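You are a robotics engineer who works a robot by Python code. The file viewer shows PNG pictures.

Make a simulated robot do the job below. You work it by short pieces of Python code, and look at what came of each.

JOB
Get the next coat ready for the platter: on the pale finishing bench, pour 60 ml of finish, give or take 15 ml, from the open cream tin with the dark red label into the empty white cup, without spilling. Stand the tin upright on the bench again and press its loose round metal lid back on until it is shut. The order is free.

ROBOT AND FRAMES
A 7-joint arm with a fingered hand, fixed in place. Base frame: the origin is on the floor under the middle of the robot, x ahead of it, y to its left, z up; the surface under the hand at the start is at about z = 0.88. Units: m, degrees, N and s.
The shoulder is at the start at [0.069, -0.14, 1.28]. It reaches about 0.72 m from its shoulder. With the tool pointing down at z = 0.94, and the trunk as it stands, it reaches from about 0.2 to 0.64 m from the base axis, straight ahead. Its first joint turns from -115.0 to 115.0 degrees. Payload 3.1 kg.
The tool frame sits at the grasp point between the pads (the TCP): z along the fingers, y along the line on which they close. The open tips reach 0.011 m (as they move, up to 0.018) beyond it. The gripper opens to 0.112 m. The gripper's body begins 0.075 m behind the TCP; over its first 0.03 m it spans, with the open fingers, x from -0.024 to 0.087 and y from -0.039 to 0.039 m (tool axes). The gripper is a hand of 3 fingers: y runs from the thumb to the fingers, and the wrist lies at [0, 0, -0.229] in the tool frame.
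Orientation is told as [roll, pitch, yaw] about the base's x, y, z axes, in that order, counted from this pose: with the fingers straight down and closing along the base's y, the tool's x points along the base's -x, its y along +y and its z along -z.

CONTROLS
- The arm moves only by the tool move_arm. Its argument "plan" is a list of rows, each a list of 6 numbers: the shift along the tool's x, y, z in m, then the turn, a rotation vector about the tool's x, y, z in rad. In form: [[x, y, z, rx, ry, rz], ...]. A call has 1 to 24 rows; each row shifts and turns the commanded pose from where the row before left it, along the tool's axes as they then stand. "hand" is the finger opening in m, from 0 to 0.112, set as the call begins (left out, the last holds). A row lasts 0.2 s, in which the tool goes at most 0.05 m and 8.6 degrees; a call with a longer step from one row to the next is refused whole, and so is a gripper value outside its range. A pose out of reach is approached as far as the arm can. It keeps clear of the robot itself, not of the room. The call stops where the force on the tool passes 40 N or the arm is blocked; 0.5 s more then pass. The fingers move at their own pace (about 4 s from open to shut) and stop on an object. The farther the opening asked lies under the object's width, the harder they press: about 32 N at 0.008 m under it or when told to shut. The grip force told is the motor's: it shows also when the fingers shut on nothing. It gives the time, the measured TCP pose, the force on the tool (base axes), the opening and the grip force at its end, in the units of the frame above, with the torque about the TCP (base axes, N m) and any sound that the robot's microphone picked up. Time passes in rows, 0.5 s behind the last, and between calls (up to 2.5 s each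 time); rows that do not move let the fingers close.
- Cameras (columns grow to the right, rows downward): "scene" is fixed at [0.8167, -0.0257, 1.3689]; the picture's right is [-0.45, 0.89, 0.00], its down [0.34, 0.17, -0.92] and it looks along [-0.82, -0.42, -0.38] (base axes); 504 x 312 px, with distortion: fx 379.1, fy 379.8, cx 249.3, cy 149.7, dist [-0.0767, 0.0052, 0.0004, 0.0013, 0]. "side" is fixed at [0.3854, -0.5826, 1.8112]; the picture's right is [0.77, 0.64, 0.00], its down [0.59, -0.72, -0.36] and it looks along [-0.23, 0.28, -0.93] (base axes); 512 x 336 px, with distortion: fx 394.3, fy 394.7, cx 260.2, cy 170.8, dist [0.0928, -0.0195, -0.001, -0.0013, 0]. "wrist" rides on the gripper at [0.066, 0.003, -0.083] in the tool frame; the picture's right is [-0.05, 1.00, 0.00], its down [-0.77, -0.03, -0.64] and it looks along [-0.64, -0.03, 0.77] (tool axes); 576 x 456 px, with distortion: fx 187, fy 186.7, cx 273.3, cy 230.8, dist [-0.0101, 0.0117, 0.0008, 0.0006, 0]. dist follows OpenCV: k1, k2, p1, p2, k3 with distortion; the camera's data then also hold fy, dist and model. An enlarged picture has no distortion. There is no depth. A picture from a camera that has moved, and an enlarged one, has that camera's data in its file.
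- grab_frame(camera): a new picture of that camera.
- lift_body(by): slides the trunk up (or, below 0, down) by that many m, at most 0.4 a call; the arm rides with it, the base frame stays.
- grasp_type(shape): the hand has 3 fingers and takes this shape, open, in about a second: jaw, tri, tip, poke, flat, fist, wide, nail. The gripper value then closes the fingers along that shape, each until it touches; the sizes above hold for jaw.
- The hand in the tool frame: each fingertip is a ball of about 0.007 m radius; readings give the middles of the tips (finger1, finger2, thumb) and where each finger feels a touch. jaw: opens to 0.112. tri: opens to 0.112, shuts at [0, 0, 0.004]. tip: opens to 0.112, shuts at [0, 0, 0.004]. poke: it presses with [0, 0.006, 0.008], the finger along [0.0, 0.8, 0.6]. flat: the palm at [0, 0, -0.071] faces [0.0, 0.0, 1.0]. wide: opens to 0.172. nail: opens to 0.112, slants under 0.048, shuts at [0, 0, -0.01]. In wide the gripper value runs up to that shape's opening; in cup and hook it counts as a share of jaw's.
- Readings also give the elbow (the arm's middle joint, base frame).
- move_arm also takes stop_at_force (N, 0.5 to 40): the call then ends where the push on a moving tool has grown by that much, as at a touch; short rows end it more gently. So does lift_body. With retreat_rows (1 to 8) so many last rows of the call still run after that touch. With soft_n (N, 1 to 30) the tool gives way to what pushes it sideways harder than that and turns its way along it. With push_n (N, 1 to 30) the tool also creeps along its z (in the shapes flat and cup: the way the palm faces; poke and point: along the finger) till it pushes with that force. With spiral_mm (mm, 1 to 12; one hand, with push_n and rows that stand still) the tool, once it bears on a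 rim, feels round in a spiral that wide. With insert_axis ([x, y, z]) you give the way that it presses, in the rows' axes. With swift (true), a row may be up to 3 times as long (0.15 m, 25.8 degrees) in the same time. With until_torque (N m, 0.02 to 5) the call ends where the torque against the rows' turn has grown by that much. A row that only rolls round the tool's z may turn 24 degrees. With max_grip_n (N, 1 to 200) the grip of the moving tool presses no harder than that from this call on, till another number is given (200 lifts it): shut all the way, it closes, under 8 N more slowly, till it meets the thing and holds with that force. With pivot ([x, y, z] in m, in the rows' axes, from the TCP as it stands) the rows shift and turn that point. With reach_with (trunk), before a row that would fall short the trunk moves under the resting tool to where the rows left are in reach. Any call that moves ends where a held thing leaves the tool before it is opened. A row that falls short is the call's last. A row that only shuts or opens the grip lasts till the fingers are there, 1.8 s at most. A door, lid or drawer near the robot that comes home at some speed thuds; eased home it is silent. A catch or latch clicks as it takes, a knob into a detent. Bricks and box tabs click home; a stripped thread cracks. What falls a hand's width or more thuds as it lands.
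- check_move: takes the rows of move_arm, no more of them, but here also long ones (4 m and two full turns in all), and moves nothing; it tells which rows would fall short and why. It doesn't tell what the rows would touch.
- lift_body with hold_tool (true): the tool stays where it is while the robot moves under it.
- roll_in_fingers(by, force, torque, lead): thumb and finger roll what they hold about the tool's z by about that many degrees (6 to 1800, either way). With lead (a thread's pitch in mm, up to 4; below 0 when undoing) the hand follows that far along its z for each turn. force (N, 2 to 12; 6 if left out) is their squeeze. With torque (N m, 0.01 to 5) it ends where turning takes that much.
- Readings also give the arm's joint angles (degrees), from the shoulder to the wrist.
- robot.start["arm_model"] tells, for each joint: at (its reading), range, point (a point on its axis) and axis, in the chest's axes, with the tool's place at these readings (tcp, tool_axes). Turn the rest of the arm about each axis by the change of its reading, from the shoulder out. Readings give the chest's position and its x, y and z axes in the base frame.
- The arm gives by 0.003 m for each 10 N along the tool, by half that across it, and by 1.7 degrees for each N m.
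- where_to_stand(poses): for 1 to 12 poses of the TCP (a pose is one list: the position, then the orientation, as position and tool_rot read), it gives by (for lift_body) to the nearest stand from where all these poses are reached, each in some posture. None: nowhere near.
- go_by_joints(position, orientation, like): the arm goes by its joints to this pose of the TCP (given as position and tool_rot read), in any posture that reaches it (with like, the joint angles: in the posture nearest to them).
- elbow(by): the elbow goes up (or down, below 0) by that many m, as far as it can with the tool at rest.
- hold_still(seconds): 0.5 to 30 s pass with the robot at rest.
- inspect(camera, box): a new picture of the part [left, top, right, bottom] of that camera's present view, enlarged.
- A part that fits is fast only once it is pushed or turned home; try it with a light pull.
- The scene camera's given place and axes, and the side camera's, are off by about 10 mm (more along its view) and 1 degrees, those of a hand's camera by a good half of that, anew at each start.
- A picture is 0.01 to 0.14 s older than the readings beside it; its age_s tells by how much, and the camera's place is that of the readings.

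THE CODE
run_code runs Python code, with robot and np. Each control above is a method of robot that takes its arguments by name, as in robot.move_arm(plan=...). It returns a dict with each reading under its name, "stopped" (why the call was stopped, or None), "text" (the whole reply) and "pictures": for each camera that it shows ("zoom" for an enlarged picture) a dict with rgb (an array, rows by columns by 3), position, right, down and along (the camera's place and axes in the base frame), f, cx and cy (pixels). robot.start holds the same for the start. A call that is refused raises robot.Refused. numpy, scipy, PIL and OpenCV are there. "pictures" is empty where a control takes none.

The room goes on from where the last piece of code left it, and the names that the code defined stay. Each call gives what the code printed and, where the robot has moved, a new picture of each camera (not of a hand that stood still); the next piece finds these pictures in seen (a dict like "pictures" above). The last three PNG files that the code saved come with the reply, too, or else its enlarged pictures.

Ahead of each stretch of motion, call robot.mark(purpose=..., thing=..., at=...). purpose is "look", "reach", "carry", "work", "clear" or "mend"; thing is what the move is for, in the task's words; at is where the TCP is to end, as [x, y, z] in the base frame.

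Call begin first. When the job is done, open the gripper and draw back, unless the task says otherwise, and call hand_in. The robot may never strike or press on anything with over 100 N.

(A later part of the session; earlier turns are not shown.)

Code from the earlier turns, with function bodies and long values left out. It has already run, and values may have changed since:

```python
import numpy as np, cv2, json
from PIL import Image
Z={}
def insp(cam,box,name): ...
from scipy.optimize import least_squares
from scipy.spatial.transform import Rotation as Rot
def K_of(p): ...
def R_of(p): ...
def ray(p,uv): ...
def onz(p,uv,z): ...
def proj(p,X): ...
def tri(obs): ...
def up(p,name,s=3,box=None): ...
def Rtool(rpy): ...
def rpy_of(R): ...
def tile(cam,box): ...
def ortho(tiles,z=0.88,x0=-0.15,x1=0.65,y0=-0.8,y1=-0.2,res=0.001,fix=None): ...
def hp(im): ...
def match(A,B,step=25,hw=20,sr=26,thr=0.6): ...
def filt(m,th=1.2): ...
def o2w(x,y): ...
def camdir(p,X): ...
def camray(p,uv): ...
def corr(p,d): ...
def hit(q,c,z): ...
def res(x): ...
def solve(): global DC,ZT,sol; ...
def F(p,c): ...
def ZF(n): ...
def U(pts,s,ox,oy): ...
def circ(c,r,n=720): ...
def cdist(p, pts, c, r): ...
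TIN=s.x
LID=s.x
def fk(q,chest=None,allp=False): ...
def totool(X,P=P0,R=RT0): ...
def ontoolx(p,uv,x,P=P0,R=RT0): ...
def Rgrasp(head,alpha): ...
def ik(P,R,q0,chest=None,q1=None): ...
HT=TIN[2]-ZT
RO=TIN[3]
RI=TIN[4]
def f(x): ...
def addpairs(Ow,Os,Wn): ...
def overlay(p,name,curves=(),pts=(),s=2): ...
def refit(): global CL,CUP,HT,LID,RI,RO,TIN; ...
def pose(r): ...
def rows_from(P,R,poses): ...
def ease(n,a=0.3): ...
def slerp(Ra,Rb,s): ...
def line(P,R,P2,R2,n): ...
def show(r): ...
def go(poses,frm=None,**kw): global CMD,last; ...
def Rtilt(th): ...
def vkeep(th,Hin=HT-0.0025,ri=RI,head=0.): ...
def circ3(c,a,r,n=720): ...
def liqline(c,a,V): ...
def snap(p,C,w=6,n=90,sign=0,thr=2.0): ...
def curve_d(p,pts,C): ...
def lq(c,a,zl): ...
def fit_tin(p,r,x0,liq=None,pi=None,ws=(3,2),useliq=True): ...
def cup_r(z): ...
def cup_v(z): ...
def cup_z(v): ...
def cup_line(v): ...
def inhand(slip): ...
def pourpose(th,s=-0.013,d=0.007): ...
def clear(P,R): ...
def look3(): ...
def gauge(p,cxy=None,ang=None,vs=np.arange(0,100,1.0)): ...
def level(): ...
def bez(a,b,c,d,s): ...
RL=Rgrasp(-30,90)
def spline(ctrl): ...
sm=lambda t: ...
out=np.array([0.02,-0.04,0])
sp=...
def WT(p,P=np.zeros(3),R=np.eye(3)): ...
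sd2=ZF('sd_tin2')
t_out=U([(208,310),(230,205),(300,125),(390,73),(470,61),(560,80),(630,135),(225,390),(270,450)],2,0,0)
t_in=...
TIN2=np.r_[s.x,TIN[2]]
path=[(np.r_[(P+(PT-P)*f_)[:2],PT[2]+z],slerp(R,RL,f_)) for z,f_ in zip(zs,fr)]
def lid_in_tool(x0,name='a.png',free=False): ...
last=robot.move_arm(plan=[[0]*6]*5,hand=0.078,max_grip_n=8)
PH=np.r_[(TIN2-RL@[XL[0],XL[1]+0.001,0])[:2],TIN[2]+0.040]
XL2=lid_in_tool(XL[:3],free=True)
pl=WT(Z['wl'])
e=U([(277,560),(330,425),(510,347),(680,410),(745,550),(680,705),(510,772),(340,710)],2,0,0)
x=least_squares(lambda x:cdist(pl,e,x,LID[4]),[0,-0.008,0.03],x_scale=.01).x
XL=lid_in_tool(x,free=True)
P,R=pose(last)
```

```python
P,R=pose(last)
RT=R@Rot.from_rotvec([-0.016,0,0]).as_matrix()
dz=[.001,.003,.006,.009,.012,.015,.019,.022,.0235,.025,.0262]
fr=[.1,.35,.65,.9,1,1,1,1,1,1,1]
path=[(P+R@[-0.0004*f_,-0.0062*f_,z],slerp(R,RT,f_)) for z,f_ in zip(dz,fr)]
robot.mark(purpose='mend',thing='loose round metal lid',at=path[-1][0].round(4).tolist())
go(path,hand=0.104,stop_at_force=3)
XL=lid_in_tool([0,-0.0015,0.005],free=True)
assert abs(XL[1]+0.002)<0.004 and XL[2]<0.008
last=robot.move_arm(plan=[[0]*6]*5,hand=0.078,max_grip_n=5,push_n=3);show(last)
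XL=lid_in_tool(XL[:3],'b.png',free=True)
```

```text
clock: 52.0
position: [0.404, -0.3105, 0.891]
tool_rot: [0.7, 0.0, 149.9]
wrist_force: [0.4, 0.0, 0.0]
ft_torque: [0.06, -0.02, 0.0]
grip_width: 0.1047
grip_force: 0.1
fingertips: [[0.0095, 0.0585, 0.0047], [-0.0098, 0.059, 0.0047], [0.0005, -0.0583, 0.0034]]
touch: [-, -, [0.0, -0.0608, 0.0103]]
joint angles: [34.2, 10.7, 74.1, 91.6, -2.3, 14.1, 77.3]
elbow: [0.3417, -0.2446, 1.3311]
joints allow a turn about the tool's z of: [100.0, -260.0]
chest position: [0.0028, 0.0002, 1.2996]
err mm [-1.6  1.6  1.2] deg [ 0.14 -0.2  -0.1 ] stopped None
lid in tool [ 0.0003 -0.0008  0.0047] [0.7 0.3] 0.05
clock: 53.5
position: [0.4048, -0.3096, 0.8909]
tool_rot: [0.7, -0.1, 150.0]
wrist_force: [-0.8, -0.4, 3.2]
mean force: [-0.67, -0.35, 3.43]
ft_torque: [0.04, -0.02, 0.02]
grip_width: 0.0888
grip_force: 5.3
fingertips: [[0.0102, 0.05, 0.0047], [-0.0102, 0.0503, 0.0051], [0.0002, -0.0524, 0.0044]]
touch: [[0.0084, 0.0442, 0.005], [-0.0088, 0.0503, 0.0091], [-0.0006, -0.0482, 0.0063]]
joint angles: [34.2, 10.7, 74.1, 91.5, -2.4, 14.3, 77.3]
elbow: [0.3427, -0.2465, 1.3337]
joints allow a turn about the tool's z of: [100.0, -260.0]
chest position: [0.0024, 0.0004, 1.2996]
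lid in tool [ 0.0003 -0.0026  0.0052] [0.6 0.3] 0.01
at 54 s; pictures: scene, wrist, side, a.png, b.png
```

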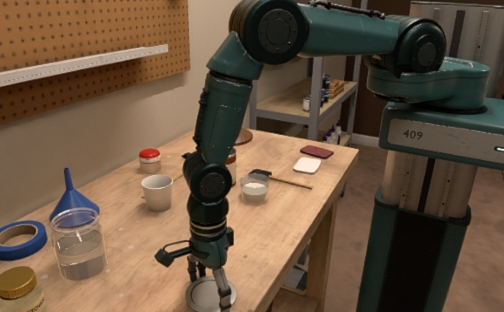

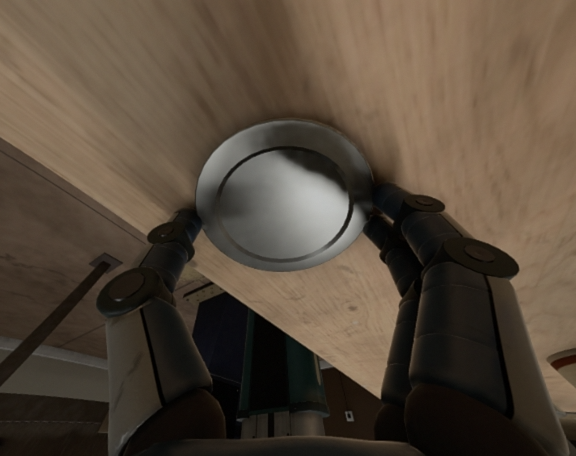

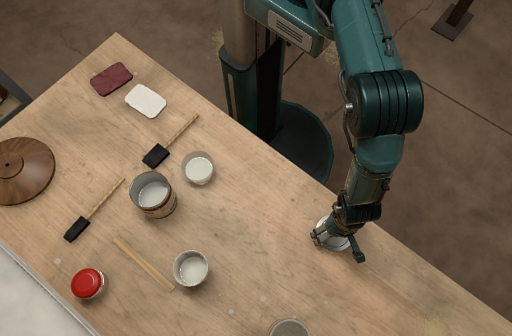

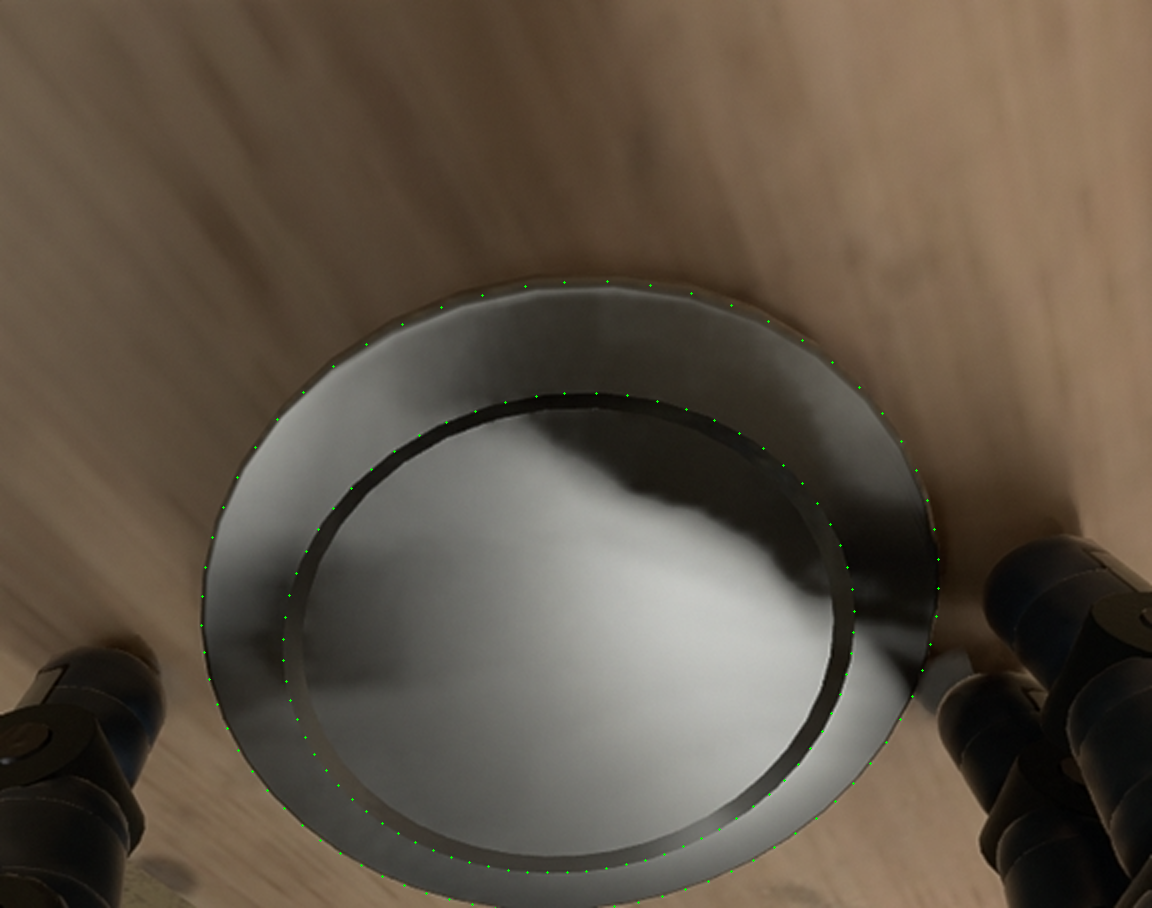

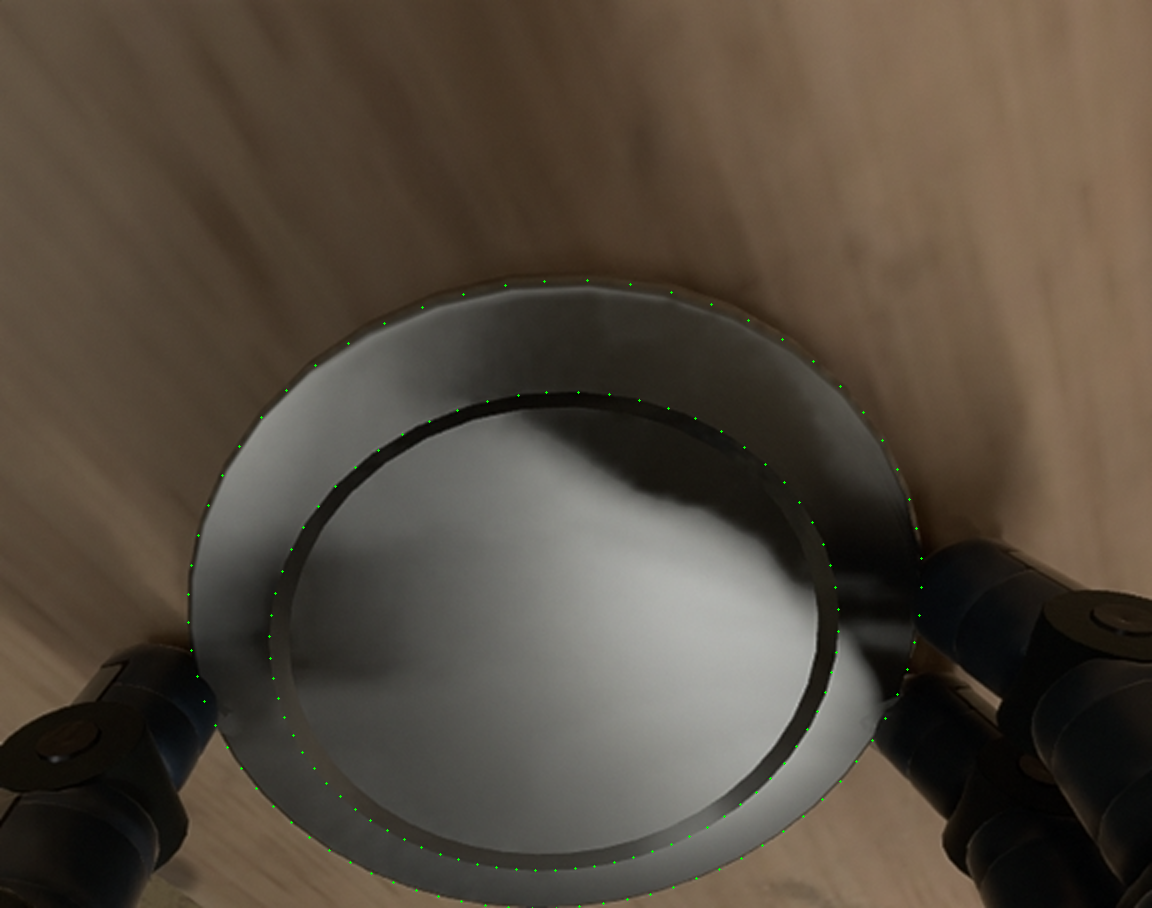

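```python
def tipzoom(tag):
    Z['th'+tag]=tile('wrist',[150,180,246,256]);Z['fi'+tag]=tile('wrist',[345,170,441,246])
    return np.hstack([Z['th'+tag]['rgb'],Z['fi'+tag]['rgb']])
def bright(im): return (255*(np.asarray(im)/255.)**0.55).astype(np.uint8)
A=tipzoom('0')
robot.mark(purpose='mend',thing='loose round metal lid',at=list(last['position']))
last=robot.move_arm(plan=[[0]*6]*5,push_n=15);show(last)
XL=lid_in_tool(XL[:3],'a.png',free=True)
B=tipzoom('1');Image.fromarray(bright(np.vstack([A,B]))).save('b.png')
```

```text
clock: 54.7
position: [0.4048, -0.3097, 0.8907]
tool_rot: [0.7, 0.1, 150.0]
wrist_force: [-1.3, 0.2, 16.2]
mean force: [0.13, -0.01, 12.07]
ft_torque: [0.05, 0.06, 0.02]
grip_width: 0.0884
grip_force: 5.1
fingertips: [[0.0102, 0.05, 0.0047], [-0.0102, 0.0503, 0.0051], [0.0002, -0.0524, 0.0044]]
touch: [[0.0094, 0.0484, 0.0085], [-0.0101, 0.0521, 0.0106], [0.0004, -0.0534, 0.009]]
joint angles: [34.2, 10.7, 74.4, 91.0, -2.4, 14.4, 77.4]
elbow: [0.3439, -0.2426, 1.3326]
joints allow a turn about the tool's z of: [100.0, -260.0]
chest position: [0.0003, 0.0003, 1.3003]
lid in tool [ 0.0003 -0.0027  0.0051] [0.7 0.1] 0.08
at 55 s; pictures: scene, wrist, side, a.png, b.png
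```

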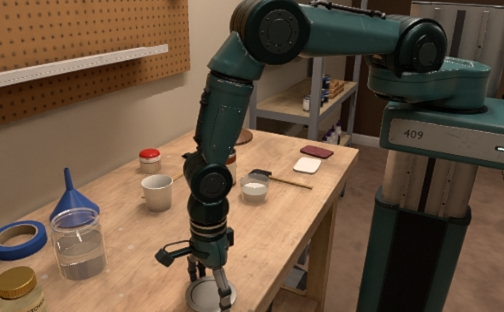

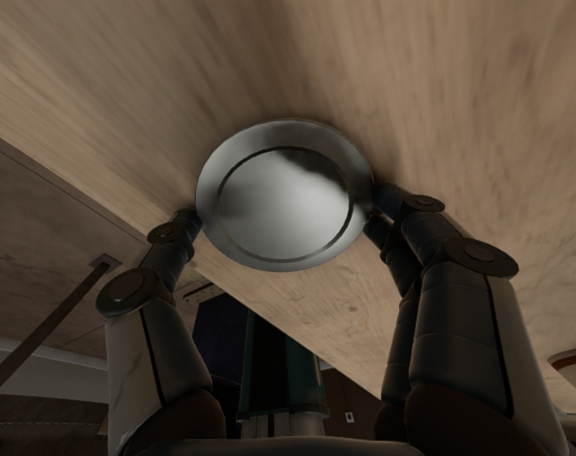

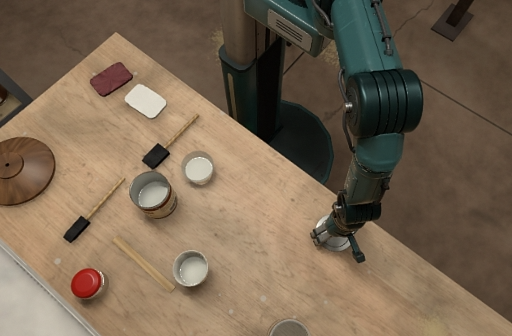

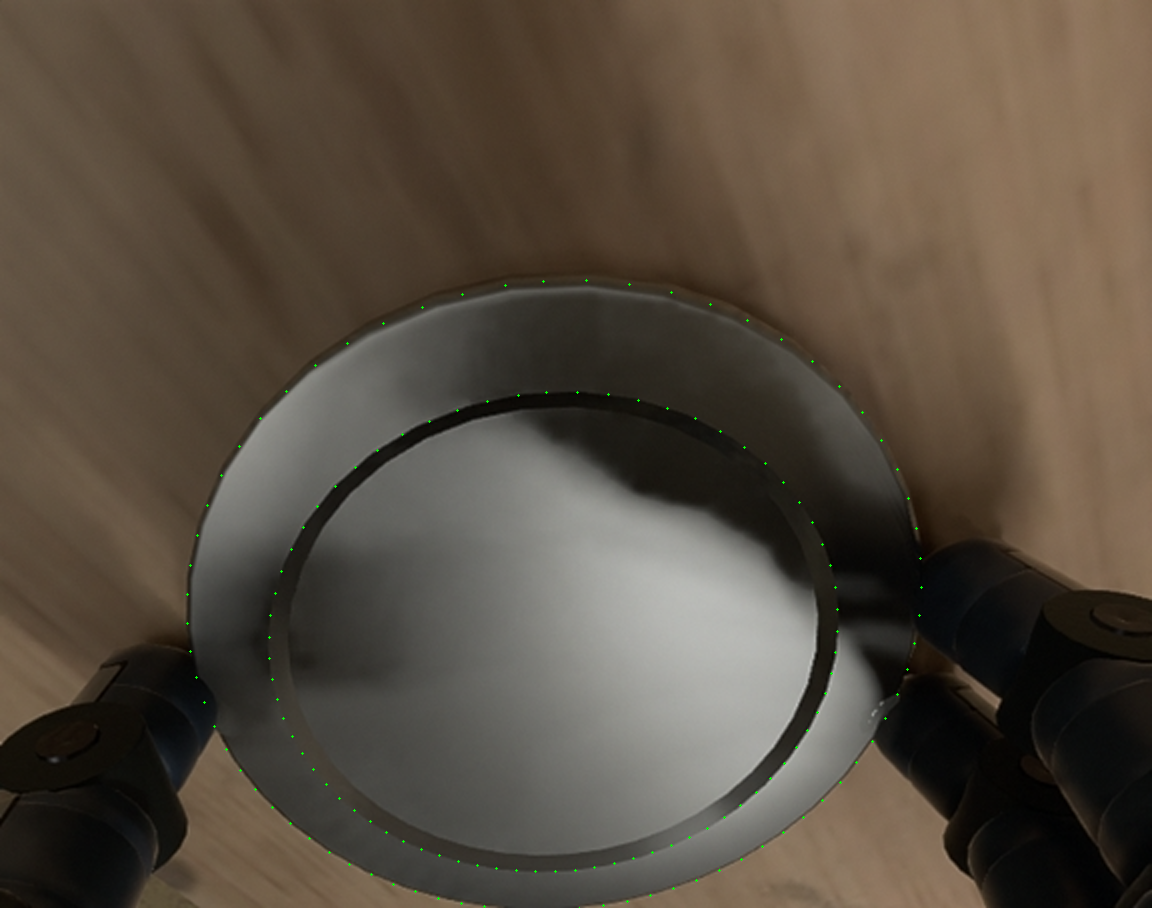

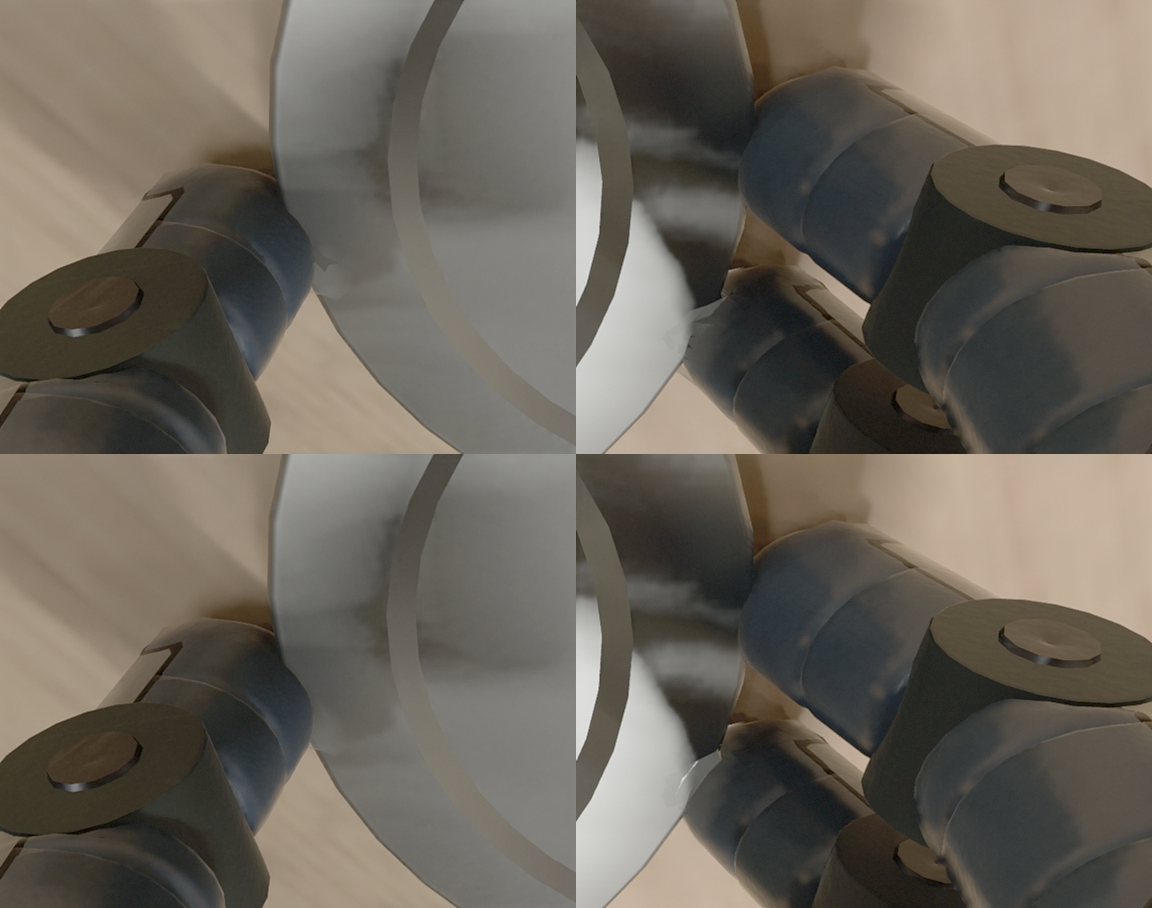

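```python
robot.mark(purpose='carry',thing='loose round metal lid',at=[round(PH[0],4),round(PH[1],4),round(TIN[2]+0.008,4)])
last=robot.move_arm(plan=[[0,0,-d,0,0,0] for d in(.002,.002,.001,.001,.0015,.0015)]);show(last)
XL2=lid_in_tool(XL[:3],'a.png',free=True)
C_=tipzoom('2');Image.fromarray(bright(np.vstack([B,C_]))).save('b.png')
insp('scene',[172,262,252,312],'sc_lid4')
```

```text
clock: 56.2
position: [0.4061, -0.3117, 0.8954]
tool_rot: [0.7, -0.1, 150.0]
wrist_force: [0.6, -0.3, -0.6]
ft_torque: [0.01, 0.02, 0.0]
grip_width: 0.0885
grip_force: 5.0
fingertips: [[0.0097, 0.0488, 0.0056], [-0.0102, 0.0503, 0.0051], [0.0002, -0.0524, 0.0044]]
touch: [[0.0086, 0.0442, 0.0055], [-0.0083, 0.0439, 0.0051], [0.0001, -0.0455, 0.0053]]
joint angles: [34.1, 11.0, 73.3, 92.2, -2.5, 14.3, 77.4]
elbow: [0.3421, -0.2461, 1.3373]
joints allow a turn about the tool's z of: [100.0, -260.0]
chest position: [0.0017, -0.002, 1.3004]
lid in tool [ 0.0004 -0.0028  0.0059] [-0.1  1. ] 0.04
sc_lid4 {'position': array([ 0.8167, -0.0257,  1.3689]), 'right': array([-0.4541,  0.891 ,  0.    ]), 'down': array([ 0.3406,  0.1736, -0.924 ]), 'along': array([-0.8233, -0.4196, -0.3823]), 'f': 2272.4, 'cx': 480.0, 'cy': -676.1, 'age_s': 0.033, 'rgb': (313, 504, 3)}
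at 56 s; pictures: scene, wrist, side, a.png, b.png, sc_lid4.png
```

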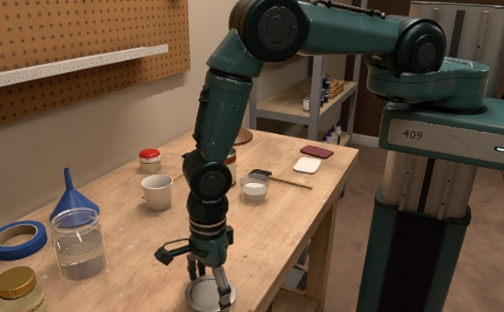

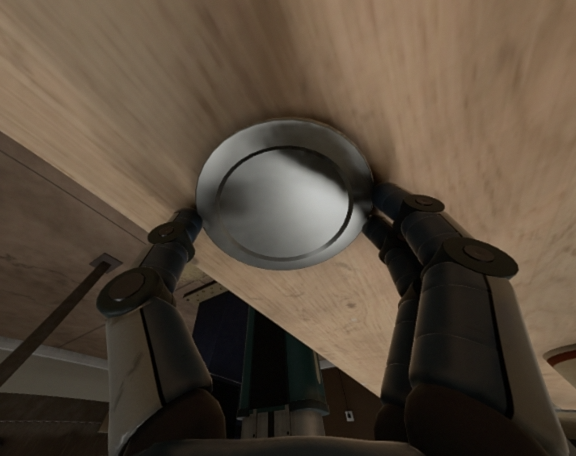

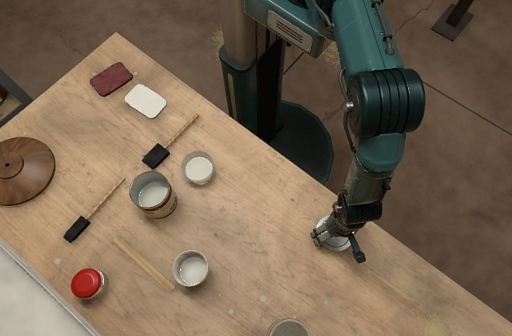

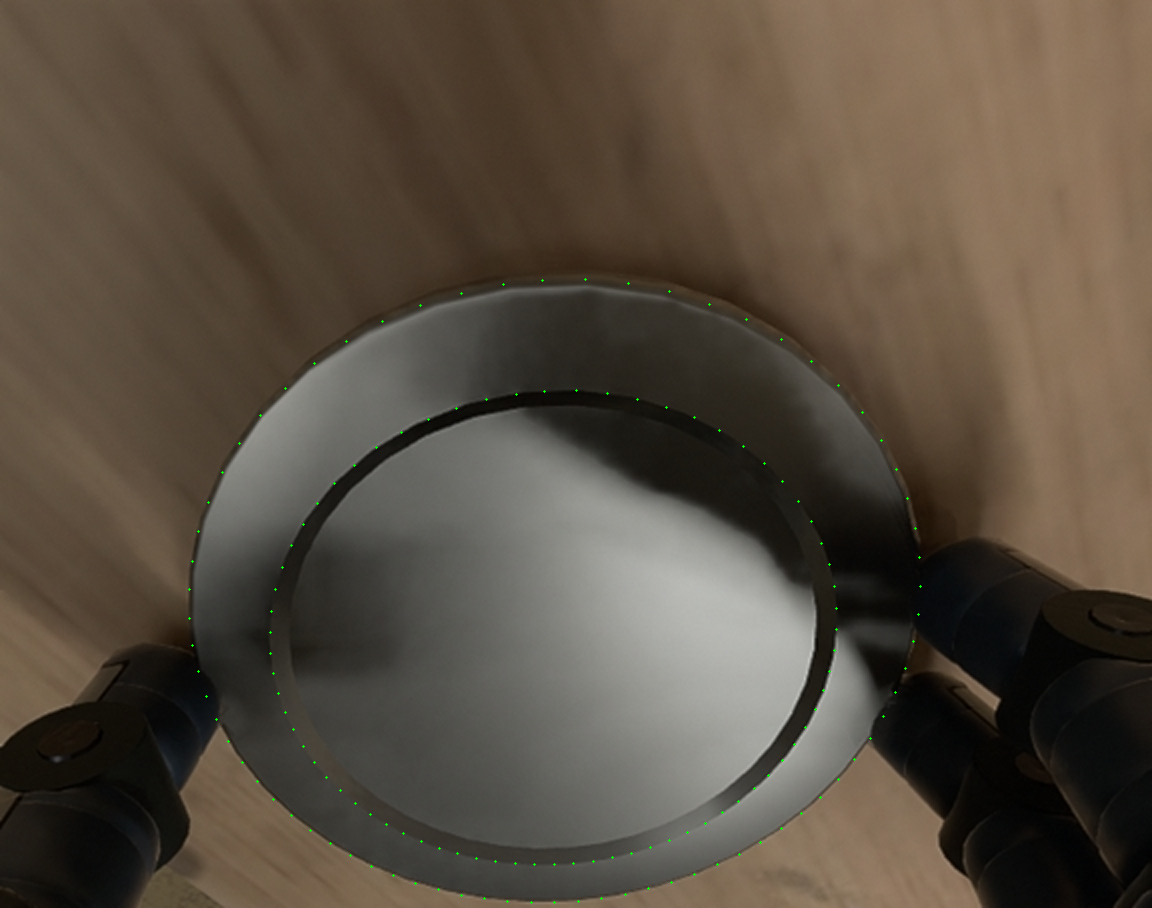

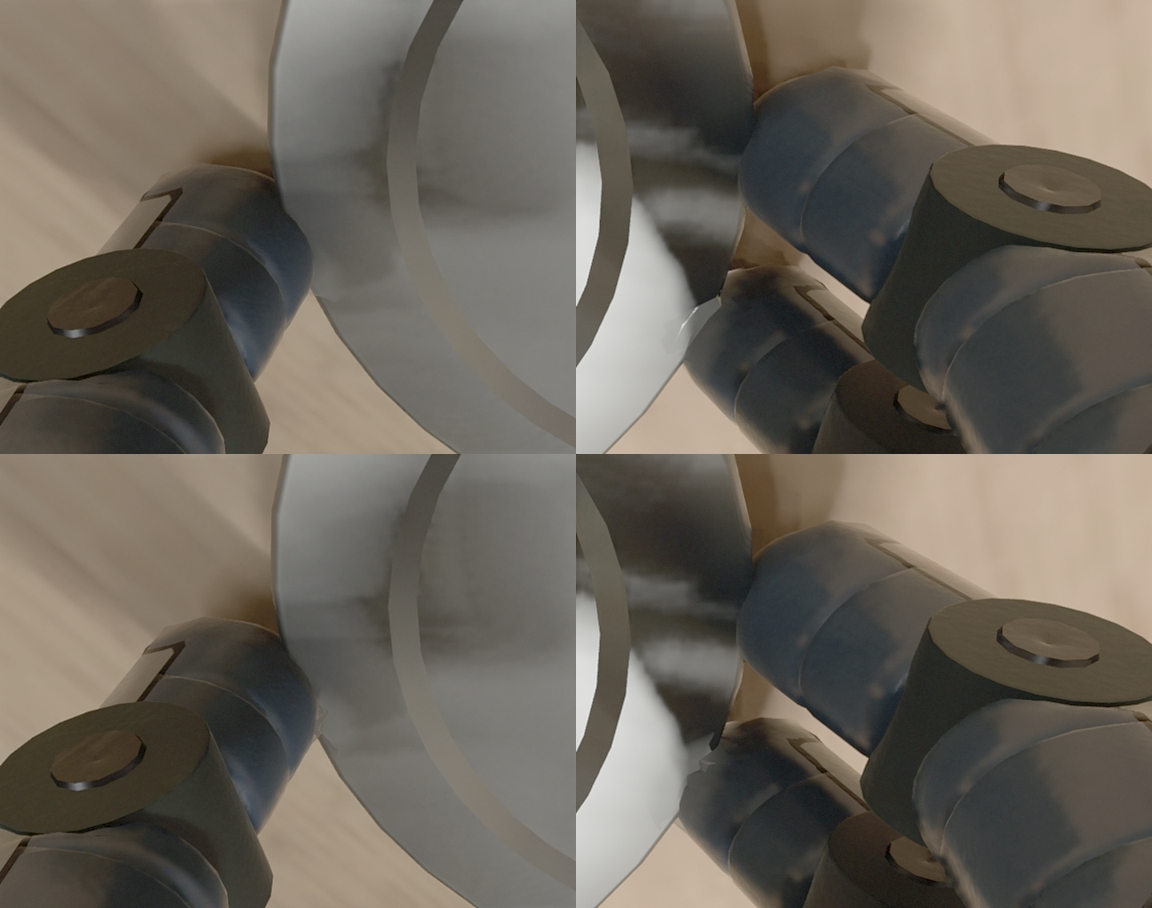

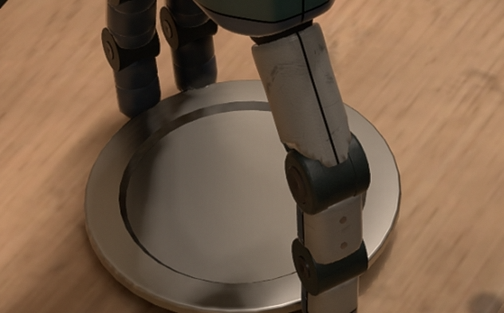

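```python
XL3=lid_in_tool(XL2[:3],'a.png',free=True);print((XL3-XL2)*1000)
D_=tipzoom('3');Image.fromarray(bright(np.vstack([C_,D_]))).save('b.png')
```

```text
lid in tool [ 0.0004 -0.0028  0.0059] [-0.1  1. ] 0.05
[-0.0125 -0.0051  0.0376 -0.842  -0.7702]
at 56 s; pictures: a.png, b.png
```

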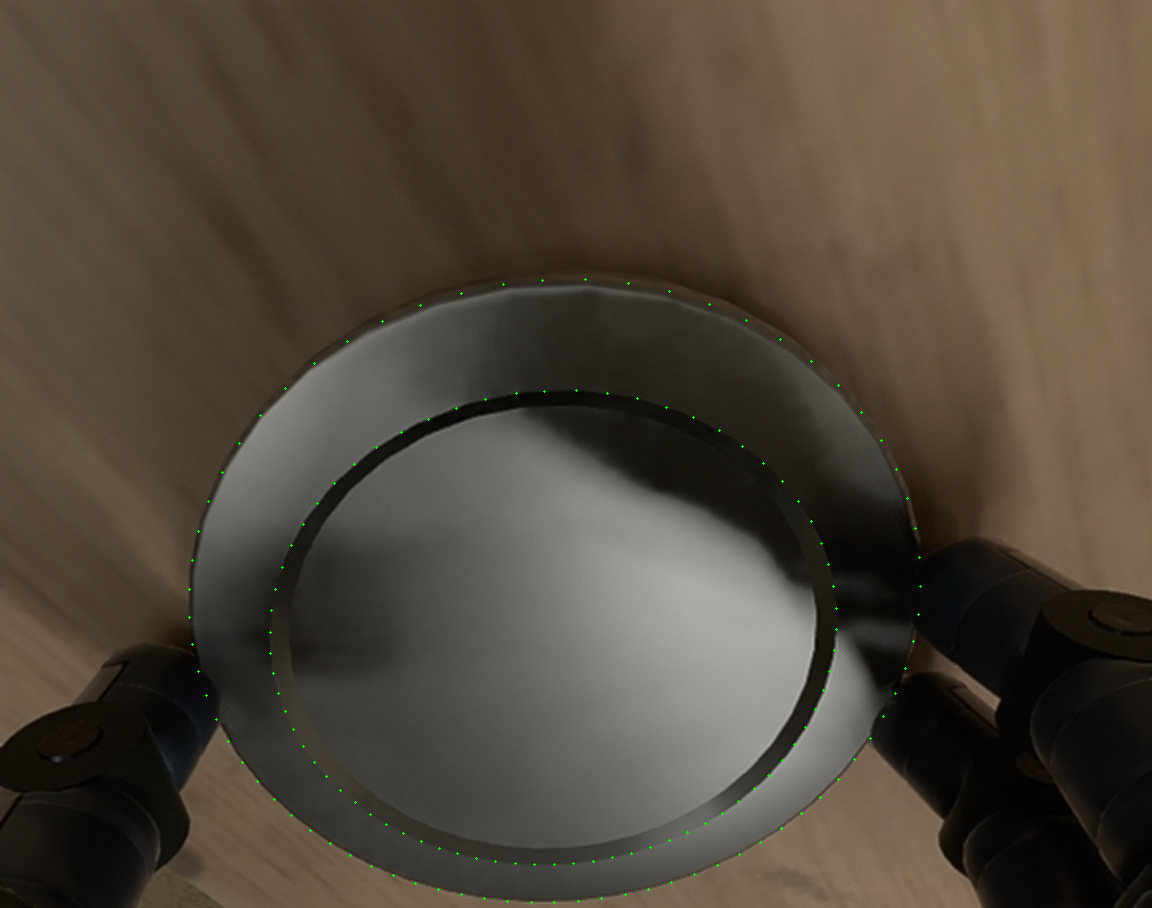

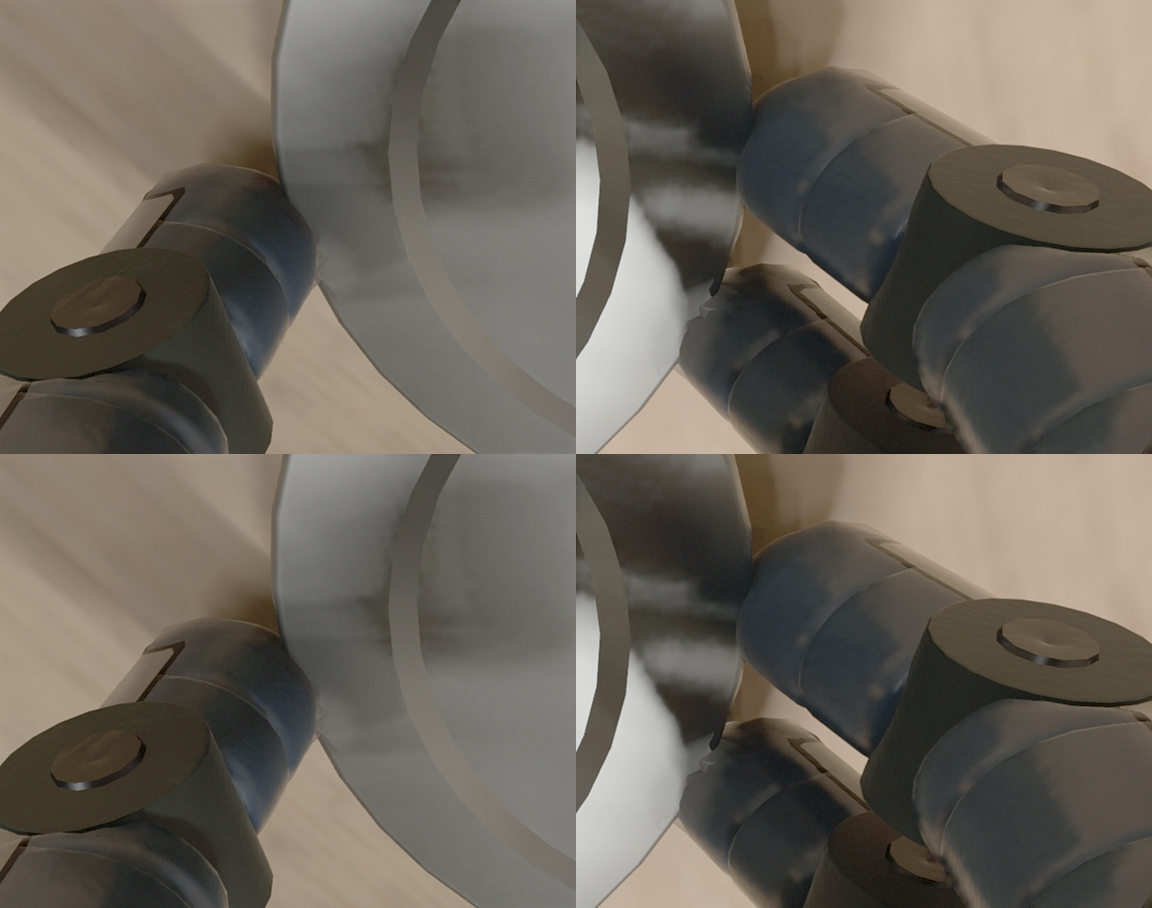

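```python
P,R=pose(last)
go([(P+[0,0,z],R) for z in(0.0005,0.0015,0.0035,0.007,0.011,0.014)],max_grip_n=3.5)
XL3=lid_in_tool(XL2[:3],'a.png',free=True);print((XL3-XL2)*1000)
```

```text
clock: 57.8
position: [0.4041, -0.311, 0.9085]
tool_rot: [0.7, -0.1, 150.0]
wrist_force: [0.0, 1.0, 0.1]
ft_torque: [0.02, -0.01, 0.03]
grip_width: 0.0868
grip_force: 3.5
fingertips: [[0.0098, 0.0491, 0.0041], [-0.0108, 0.0495, 0.0054], [0.0002, -0.0524, 0.0044]]
touch: [[0.009, 0.0442, 0.0033], [-0.0079, 0.0439, 0.0048], [0.0, -0.0472, 0.0046]]
joint angles: [33.8, 11.3, 70.1, 95.1, -2.4, 14.6, 77.2]
elbow: [0.3403, -0.2442, 1.3517]
joints allow a turn about the tool's z of: [100.0, -260.0]
chest position: [0.0016, -0.002, 1.3004]
err mm [-2.   0.7 -0.9] deg [0. 0. 0.] stopped None
lid in tool [ 0.0004 -0.0032  0.0055] [-0.3  1.6] 0.03
[ 0.0145 -0.3756 -0.4    -3.8543  9.5667]
at 58 s; pictures: scene, wrist, side, a.png
```

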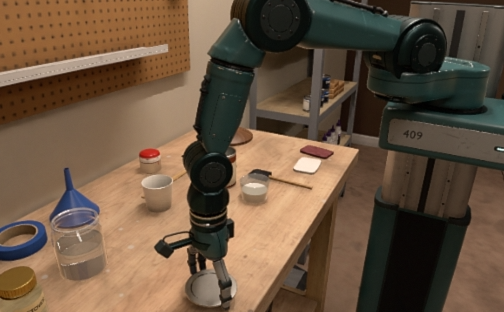

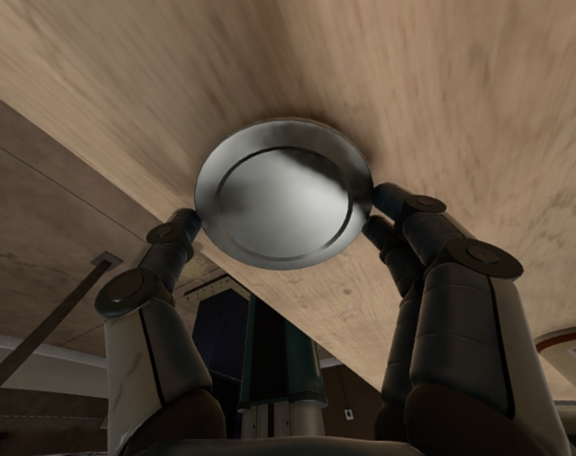

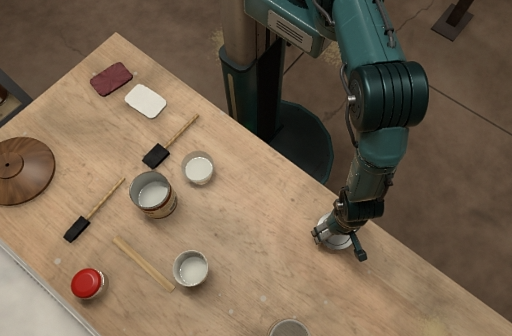

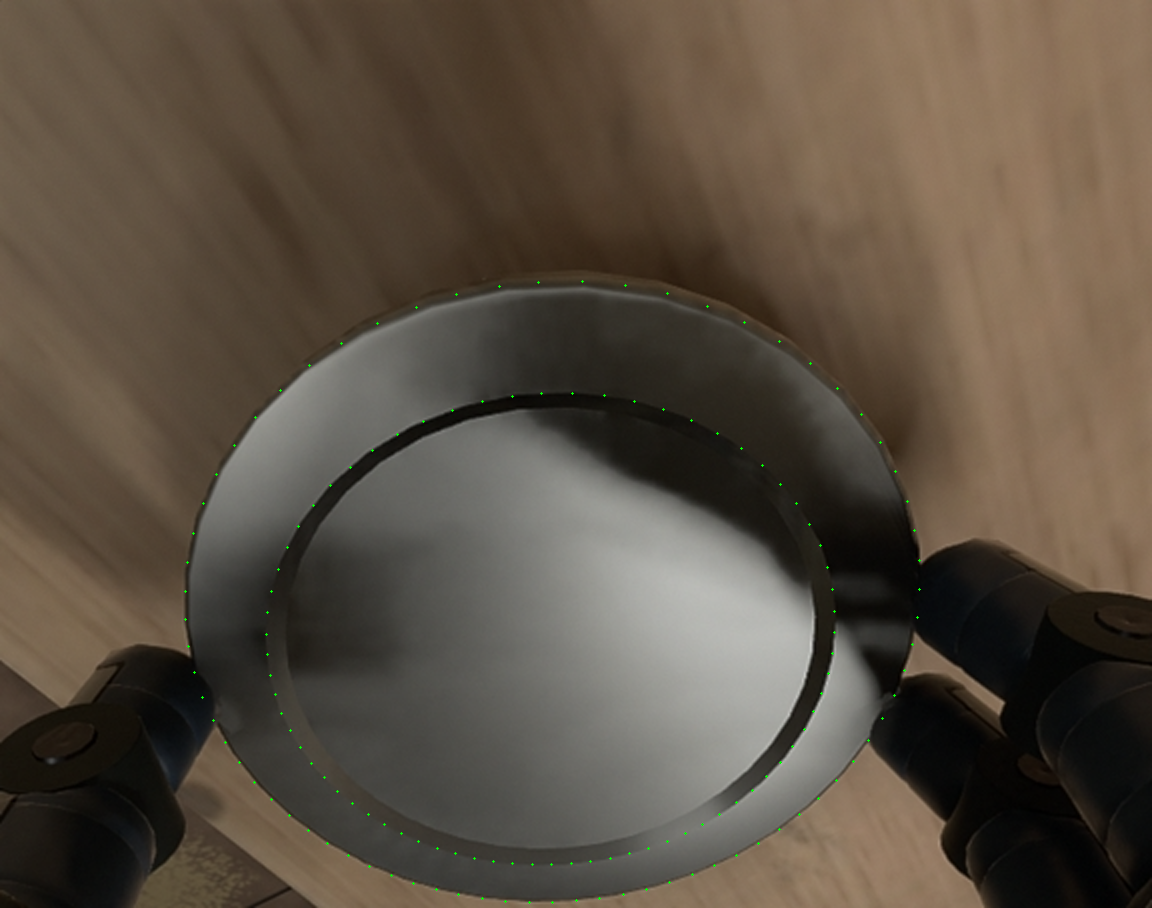

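```python
P,R=pose(last)
RH=RL@Rot.from_rotvec([-XL3[3],-(XL3[4]-np.radians(0.3)),0]).as_matrix()
PH=np.r_[(TIN2-RH@[0.0004,-0.0017,0.0055])[:2],1.009]
sp,Ls=spline([P,np.r_[(P+(PH-P)*.15)[:2],0.93],np.r_[(P+(PH-P)*.45)[:2],0.975]+out*.4,np.r_[(P+(PH-P)*.66)[:2],1.035]+out*.3,np.r_[(P+(PH-P)*.96)[:2],1.028],PH])
path=[(sp(s),slerp(R,RH,s)) for s in ease(24,0.35)]
q=np.array(last['joint angles'])
for p,r in path:
    q,e=ik(p,r,q);d=np.linalg.norm(p[:2]-TIN2[:2]);print(p,round(d,3),q.round(0))
    assert d>0.115 or p[2]>1.005
print(robot.check_move(plan=rows_from(P,R,path))['text'])
robot.mark(purpose='carry',thing='loose round metal lid',at=[round(PH[0],4),round(PH[1],4),0.988])
go(path)
XL4=lid_in_tool(XL3[:3],'a.png',free=True)
insp('side',[100,155,204,223],'sd_h');insp('scene',[176,122,264,178],'sc_h')
up(Z['sd_h'],'b.png',2);up(Z['sc_h'],'c.png',2)
```

```text
[ 0.4026 -0.3118  0.9091] 0.43 [34. 11. 70. 94. -3. 15. 77.]
[ 0.3983 -0.3142  0.9107] 0.425 [34. 12. 70. 95. -3. 15. 77.]
[ 0.391  -0.3184  0.9135] 0.417 [35. 12. 69. 96. -3. 14. 75.]
[ 0.381  -0.3242  0.9174] 0.405 [36. 12. 68. 98. -3. 14. 74.]
[ 0.3682 -0.332   0.9224] 0.39 [ 38.  13.  67. 100.  -3.  14.  72.]
[ 0.3527 -0.3417  0.9287] 0.372 [ 40.  14.  65. 102.  -3.  13.  69.]
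[ 0.3347 -0.3534  0.9362] 0.35 [ 42.  15.  63. 103.  -3.  14.  66.]
[ 0.3141 -0.3672  0.945 ] 0.326 [ 44.  16.  61. 105.  -2.  14.  62.]
[ 0.2915 -0.3826  0.9553] 0.298 [ 47.  16.  59. 106.  -2.  16.  58.]
[ 0.2689 -0.3981  0.9662] 0.271 [ 50.  17.  57. 106.  -2.  18.  55.]
[ 0.2463 -0.413   0.978 ] 0.245 [ 53.  18.  55. 106.  -2.  20.  51.]
[ 0.2236 -0.4269  0.9906] 0.218 [ 56.  19.  53. 105.  -2.  22.  47.]
[ 0.2003 -0.4398  1.0032] 0.192 [ 59.  19.  51. 105.  -2.  25.  44.]
[ 0.1758 -0.4519  1.0141] 0.164 [ 61.  20.  49. 103.  -1.  28.  40.]
[ 0.1499 -0.4638  1.0219] 0.136 [ 64.  20.  49. 102.  -1.  30.  37.]
[ 0.1235 -0.4754  1.0261] 0.107 [67. 21. 49. 99. -1. 33. 33.]
[ 0.0994 -0.4859  1.0274] 0.081 [70. 21. 50. 96. -2. 35. 30.]
[ 0.0785 -0.495   1.0268] 0.058 [72. 21. 52. 93. -2. 36. 28.]
[ 0.061  -0.5027  1.0247] 0.039 [75. 21. 53. 90. -2. 38. 26.]
[ 0.0469 -0.509   1.0215] 0.023 [76. 20. 55. 87. -2. 39. 25.]
[ 0.0363 -0.5139  1.0176] 0.012 [78. 20. 57. 84. -2. 40. 24.]
[ 0.0293 -0.5172  1.0135] 0.004 [78. 20. 58. 83. -2. 40. 23.]
[ 0.0256 -0.5191  1.0102] 0.001 [79. 20. 59. 81. -2. 40. 23.]
[ 0.0245 -0.5197  1.009 ] 0.002 [79. 20. 59. 81. -2. 40. 23.]
every row is in reach
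fingertips at the last pose, as now bent (base frame): [[0.009, -0.566, 1.006], [-0.008, -0.556, 1.006], [0.051, -0.474, 1.006]]
clock: 63.7
position: [0.0245, -0.519, 1.0103]
tool_rot: [0.0, -1.0, 150.0]
wrist_force: [-1.1, 0.0, -0.7]
ft_torque: [-0.02, 0.02, -0.02]
grip_width: 0.0865
grip_force: 3.5
fingertips: [[0.0098, 0.0491, 0.0041], [-0.0108, 0.0495, 0.0054], [0.0002, -0.0524, 0.0044]]
touch: [[0.0085, 0.0435, 0.0048], [-0.0078, 0.0435, 0.0053], [-0.0001, -0.0467, 0.0055]]
joint angles: [77.2, 22.0, 58.0, 83.2, -1.6, 38.9, 22.1]
elbow: [0.0571, -0.3497, 1.3995]
joints allow a turn about the tool's z of: [150.0, -200.0]
chest position: [-0.0001, -0.0023, 1.2995]
err mm [-0.   0.7  1.3] deg [-0.38 -0.08  0.  ] stopped None
lid in tool [ 0.0004 -0.0031  0.0054] [-0.5  0.8] 0.02
sd_h {'position': array([ 0.3854, -0.5826,  1.8112]), 'right': array([0.7714, 0.6363, 0.    ]), 'down': array([ 0.5941, -0.7202, -0.3583]), 'along': array([-0.228 ,  0.2764, -0.9336]), 'f': 1939.5, 'cx': 781.3, 'cy': 77.1, 'age_s': 0.038, 'rgb': (333, 512, 3)}
sc_h {'position': array([ 0.8167, -0.0257,  1.3689]), 'right': array([-0.4541,  0.891 ,  0.    ]), 'down': array([ 0.3406,  0.1736, -0.924 ]), 'along': array([-0.8233, -0.4196, -0.3823]), 'f': 2109.9, 'cx': 416.0, 'cy': 154.5, 'age_s': 0.024, 'rgb': (313, 504, 3)}
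at 64 s; pictures: scene, wrist, side, sc_h.png, b.png, c.png
```

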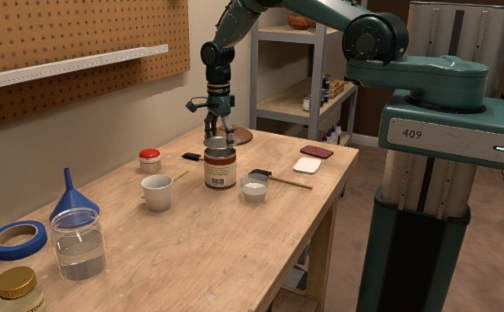

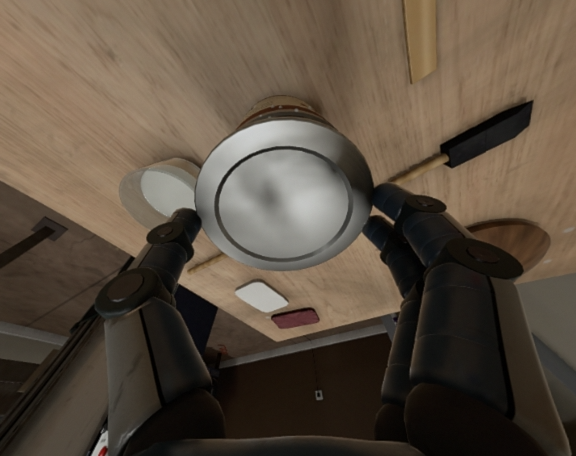

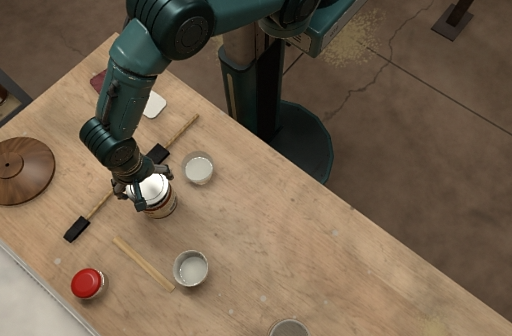

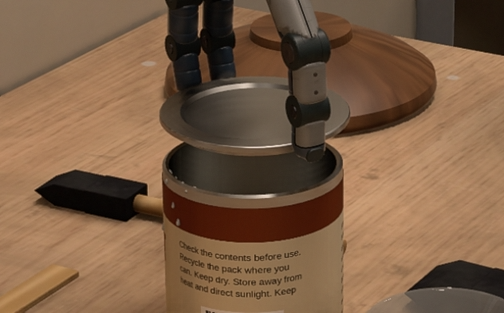

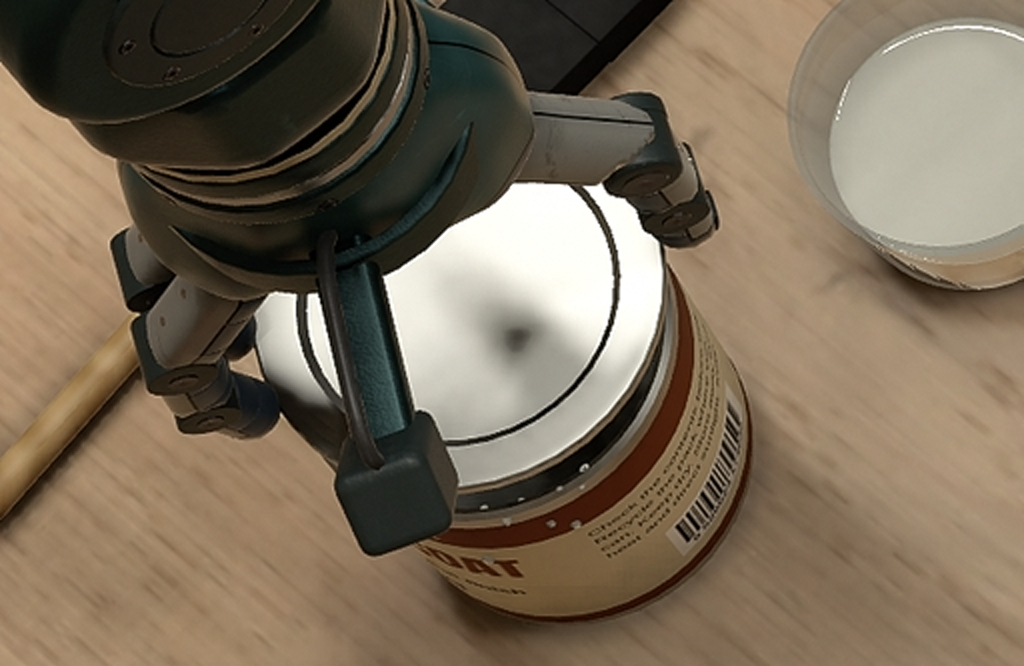

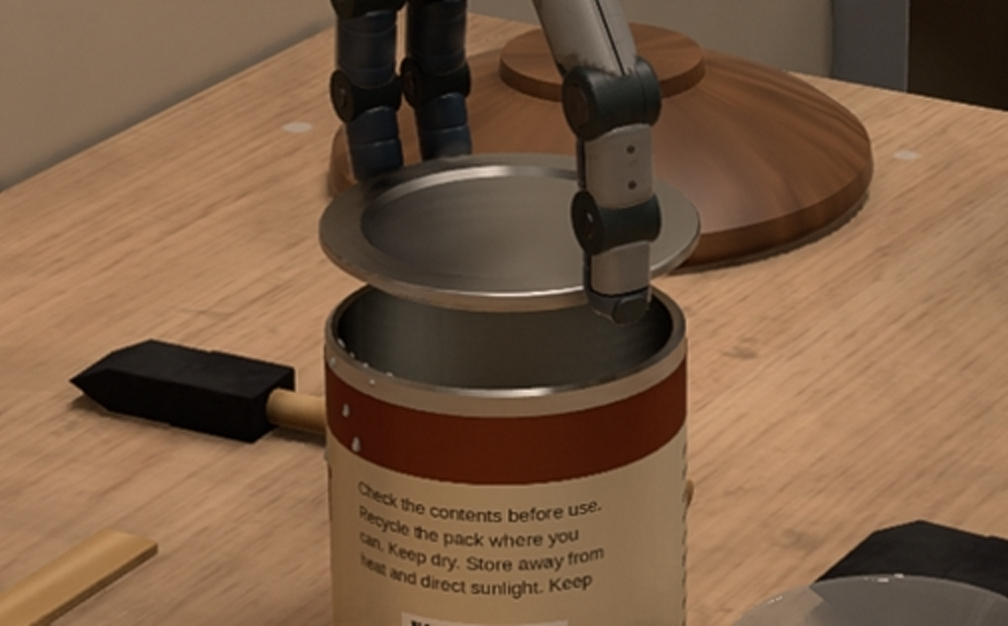

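```python
sdh=ZF('sd_h');sch=ZF('sc_h')
l_sd=U([(580,190),(612,240),(616,300),(590,365),(535,417),(480,440),(445,443),(299,310),(310,362),(335,400)],2,0,0)
l_sc=U([(319,232),(335,200),(480,154),(540,153),(675,197),(700,230)],2,0,0)
t_sc_o=U([(324,337),(345,300),(670,302),(687,335)],2,0,0)
t_sc_i=U([(339,332),(380,366),(440,383),(510,388),(590,379),(650,357),(673,330)],2,0,0)
t_sd_i=U([(470,514),(540,498),(610,446),(652,385),(670,320)],2,0,0)
rm=LID[4]-0.001
s=least_squares(lambda x:np.r_[cdist(sdh,l_sd,x-[0,0,.0007],rm),cdist(sch,l_sc,x-[0,0,.0005],LID[3])],[.025,-.518,1.004],x_scale=.01);LH=s.x;print(LH,s.fun.round(1))
s=least_squares(lambda x:np.r_[cdist(sdh,t_sd_i,x-[0,0,.0012],RI),cdist(sd2,t_in,x-[0,0,.0012],RI),cdist(sd2,t_out,x-[0,0,.0012],RO),cdist(sch,t_sc_o,x-[0,0,.0012],RO),cdist(sch,t_sc_i,x-[0,0,.0012],RI)],TIN2,x_scale=.01);TH=s.x;print(TH,s.fun.round(1))
print('lid - tin',(LH-TH)*1000)
overlay(sdh,'b.png',[circ(LH-[0,0,.0007],rm),circ(LH,LID[3]),circ(TH-[0,0,.0012],RO)]);overlay(sch,'c.png',[circ(LH,LID[4]),circ(LH,LID[3]),circ(TH-[0,0,.0012],RO)])
P,R=pose(last);Z['wt']=tile('wrist',[220,80,340,175]);Pw=LH-R@XL4[:3];print(Pw-P)
overlay(WT(Z['wt'],Pw,R),'a.png',[circ(TH-[0,0,.0012],RO),circ(TH-[0,0,HT-.001],RO-.0005)])
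```

```text
[ 0.0262 -0.5161  1.0068] [-0.1  1.   0.6  0.2 -0.1  0.2 -0.3  0.9  0.6  0.4 -0.4 -0.7  1.6  1.9 -2.9  1.4]
[ 0.0261 -0.5182  0.9807] [ 2.6  2.   0.2  1.5  4.6  1.2  0.4 -1.9 -0.3  1.   1.2  0.7 -0.6 -0.8  0.9  0.1  1.5  1.8  0.8  1.5 -1.2  0.2  0.4  0.8 -0.3  1.7  1.4 -0.5 -2.3
 -1.4  2.9 -2.  -2.8 -1.9 -1.2 -0.4  0.9  1.7]
lid - tin [ 0.146   2.0897 26.125 ]
[-0.0001  0.0004  0.0019]
at 64 s; pictures: b.png, c.png, a.png
```

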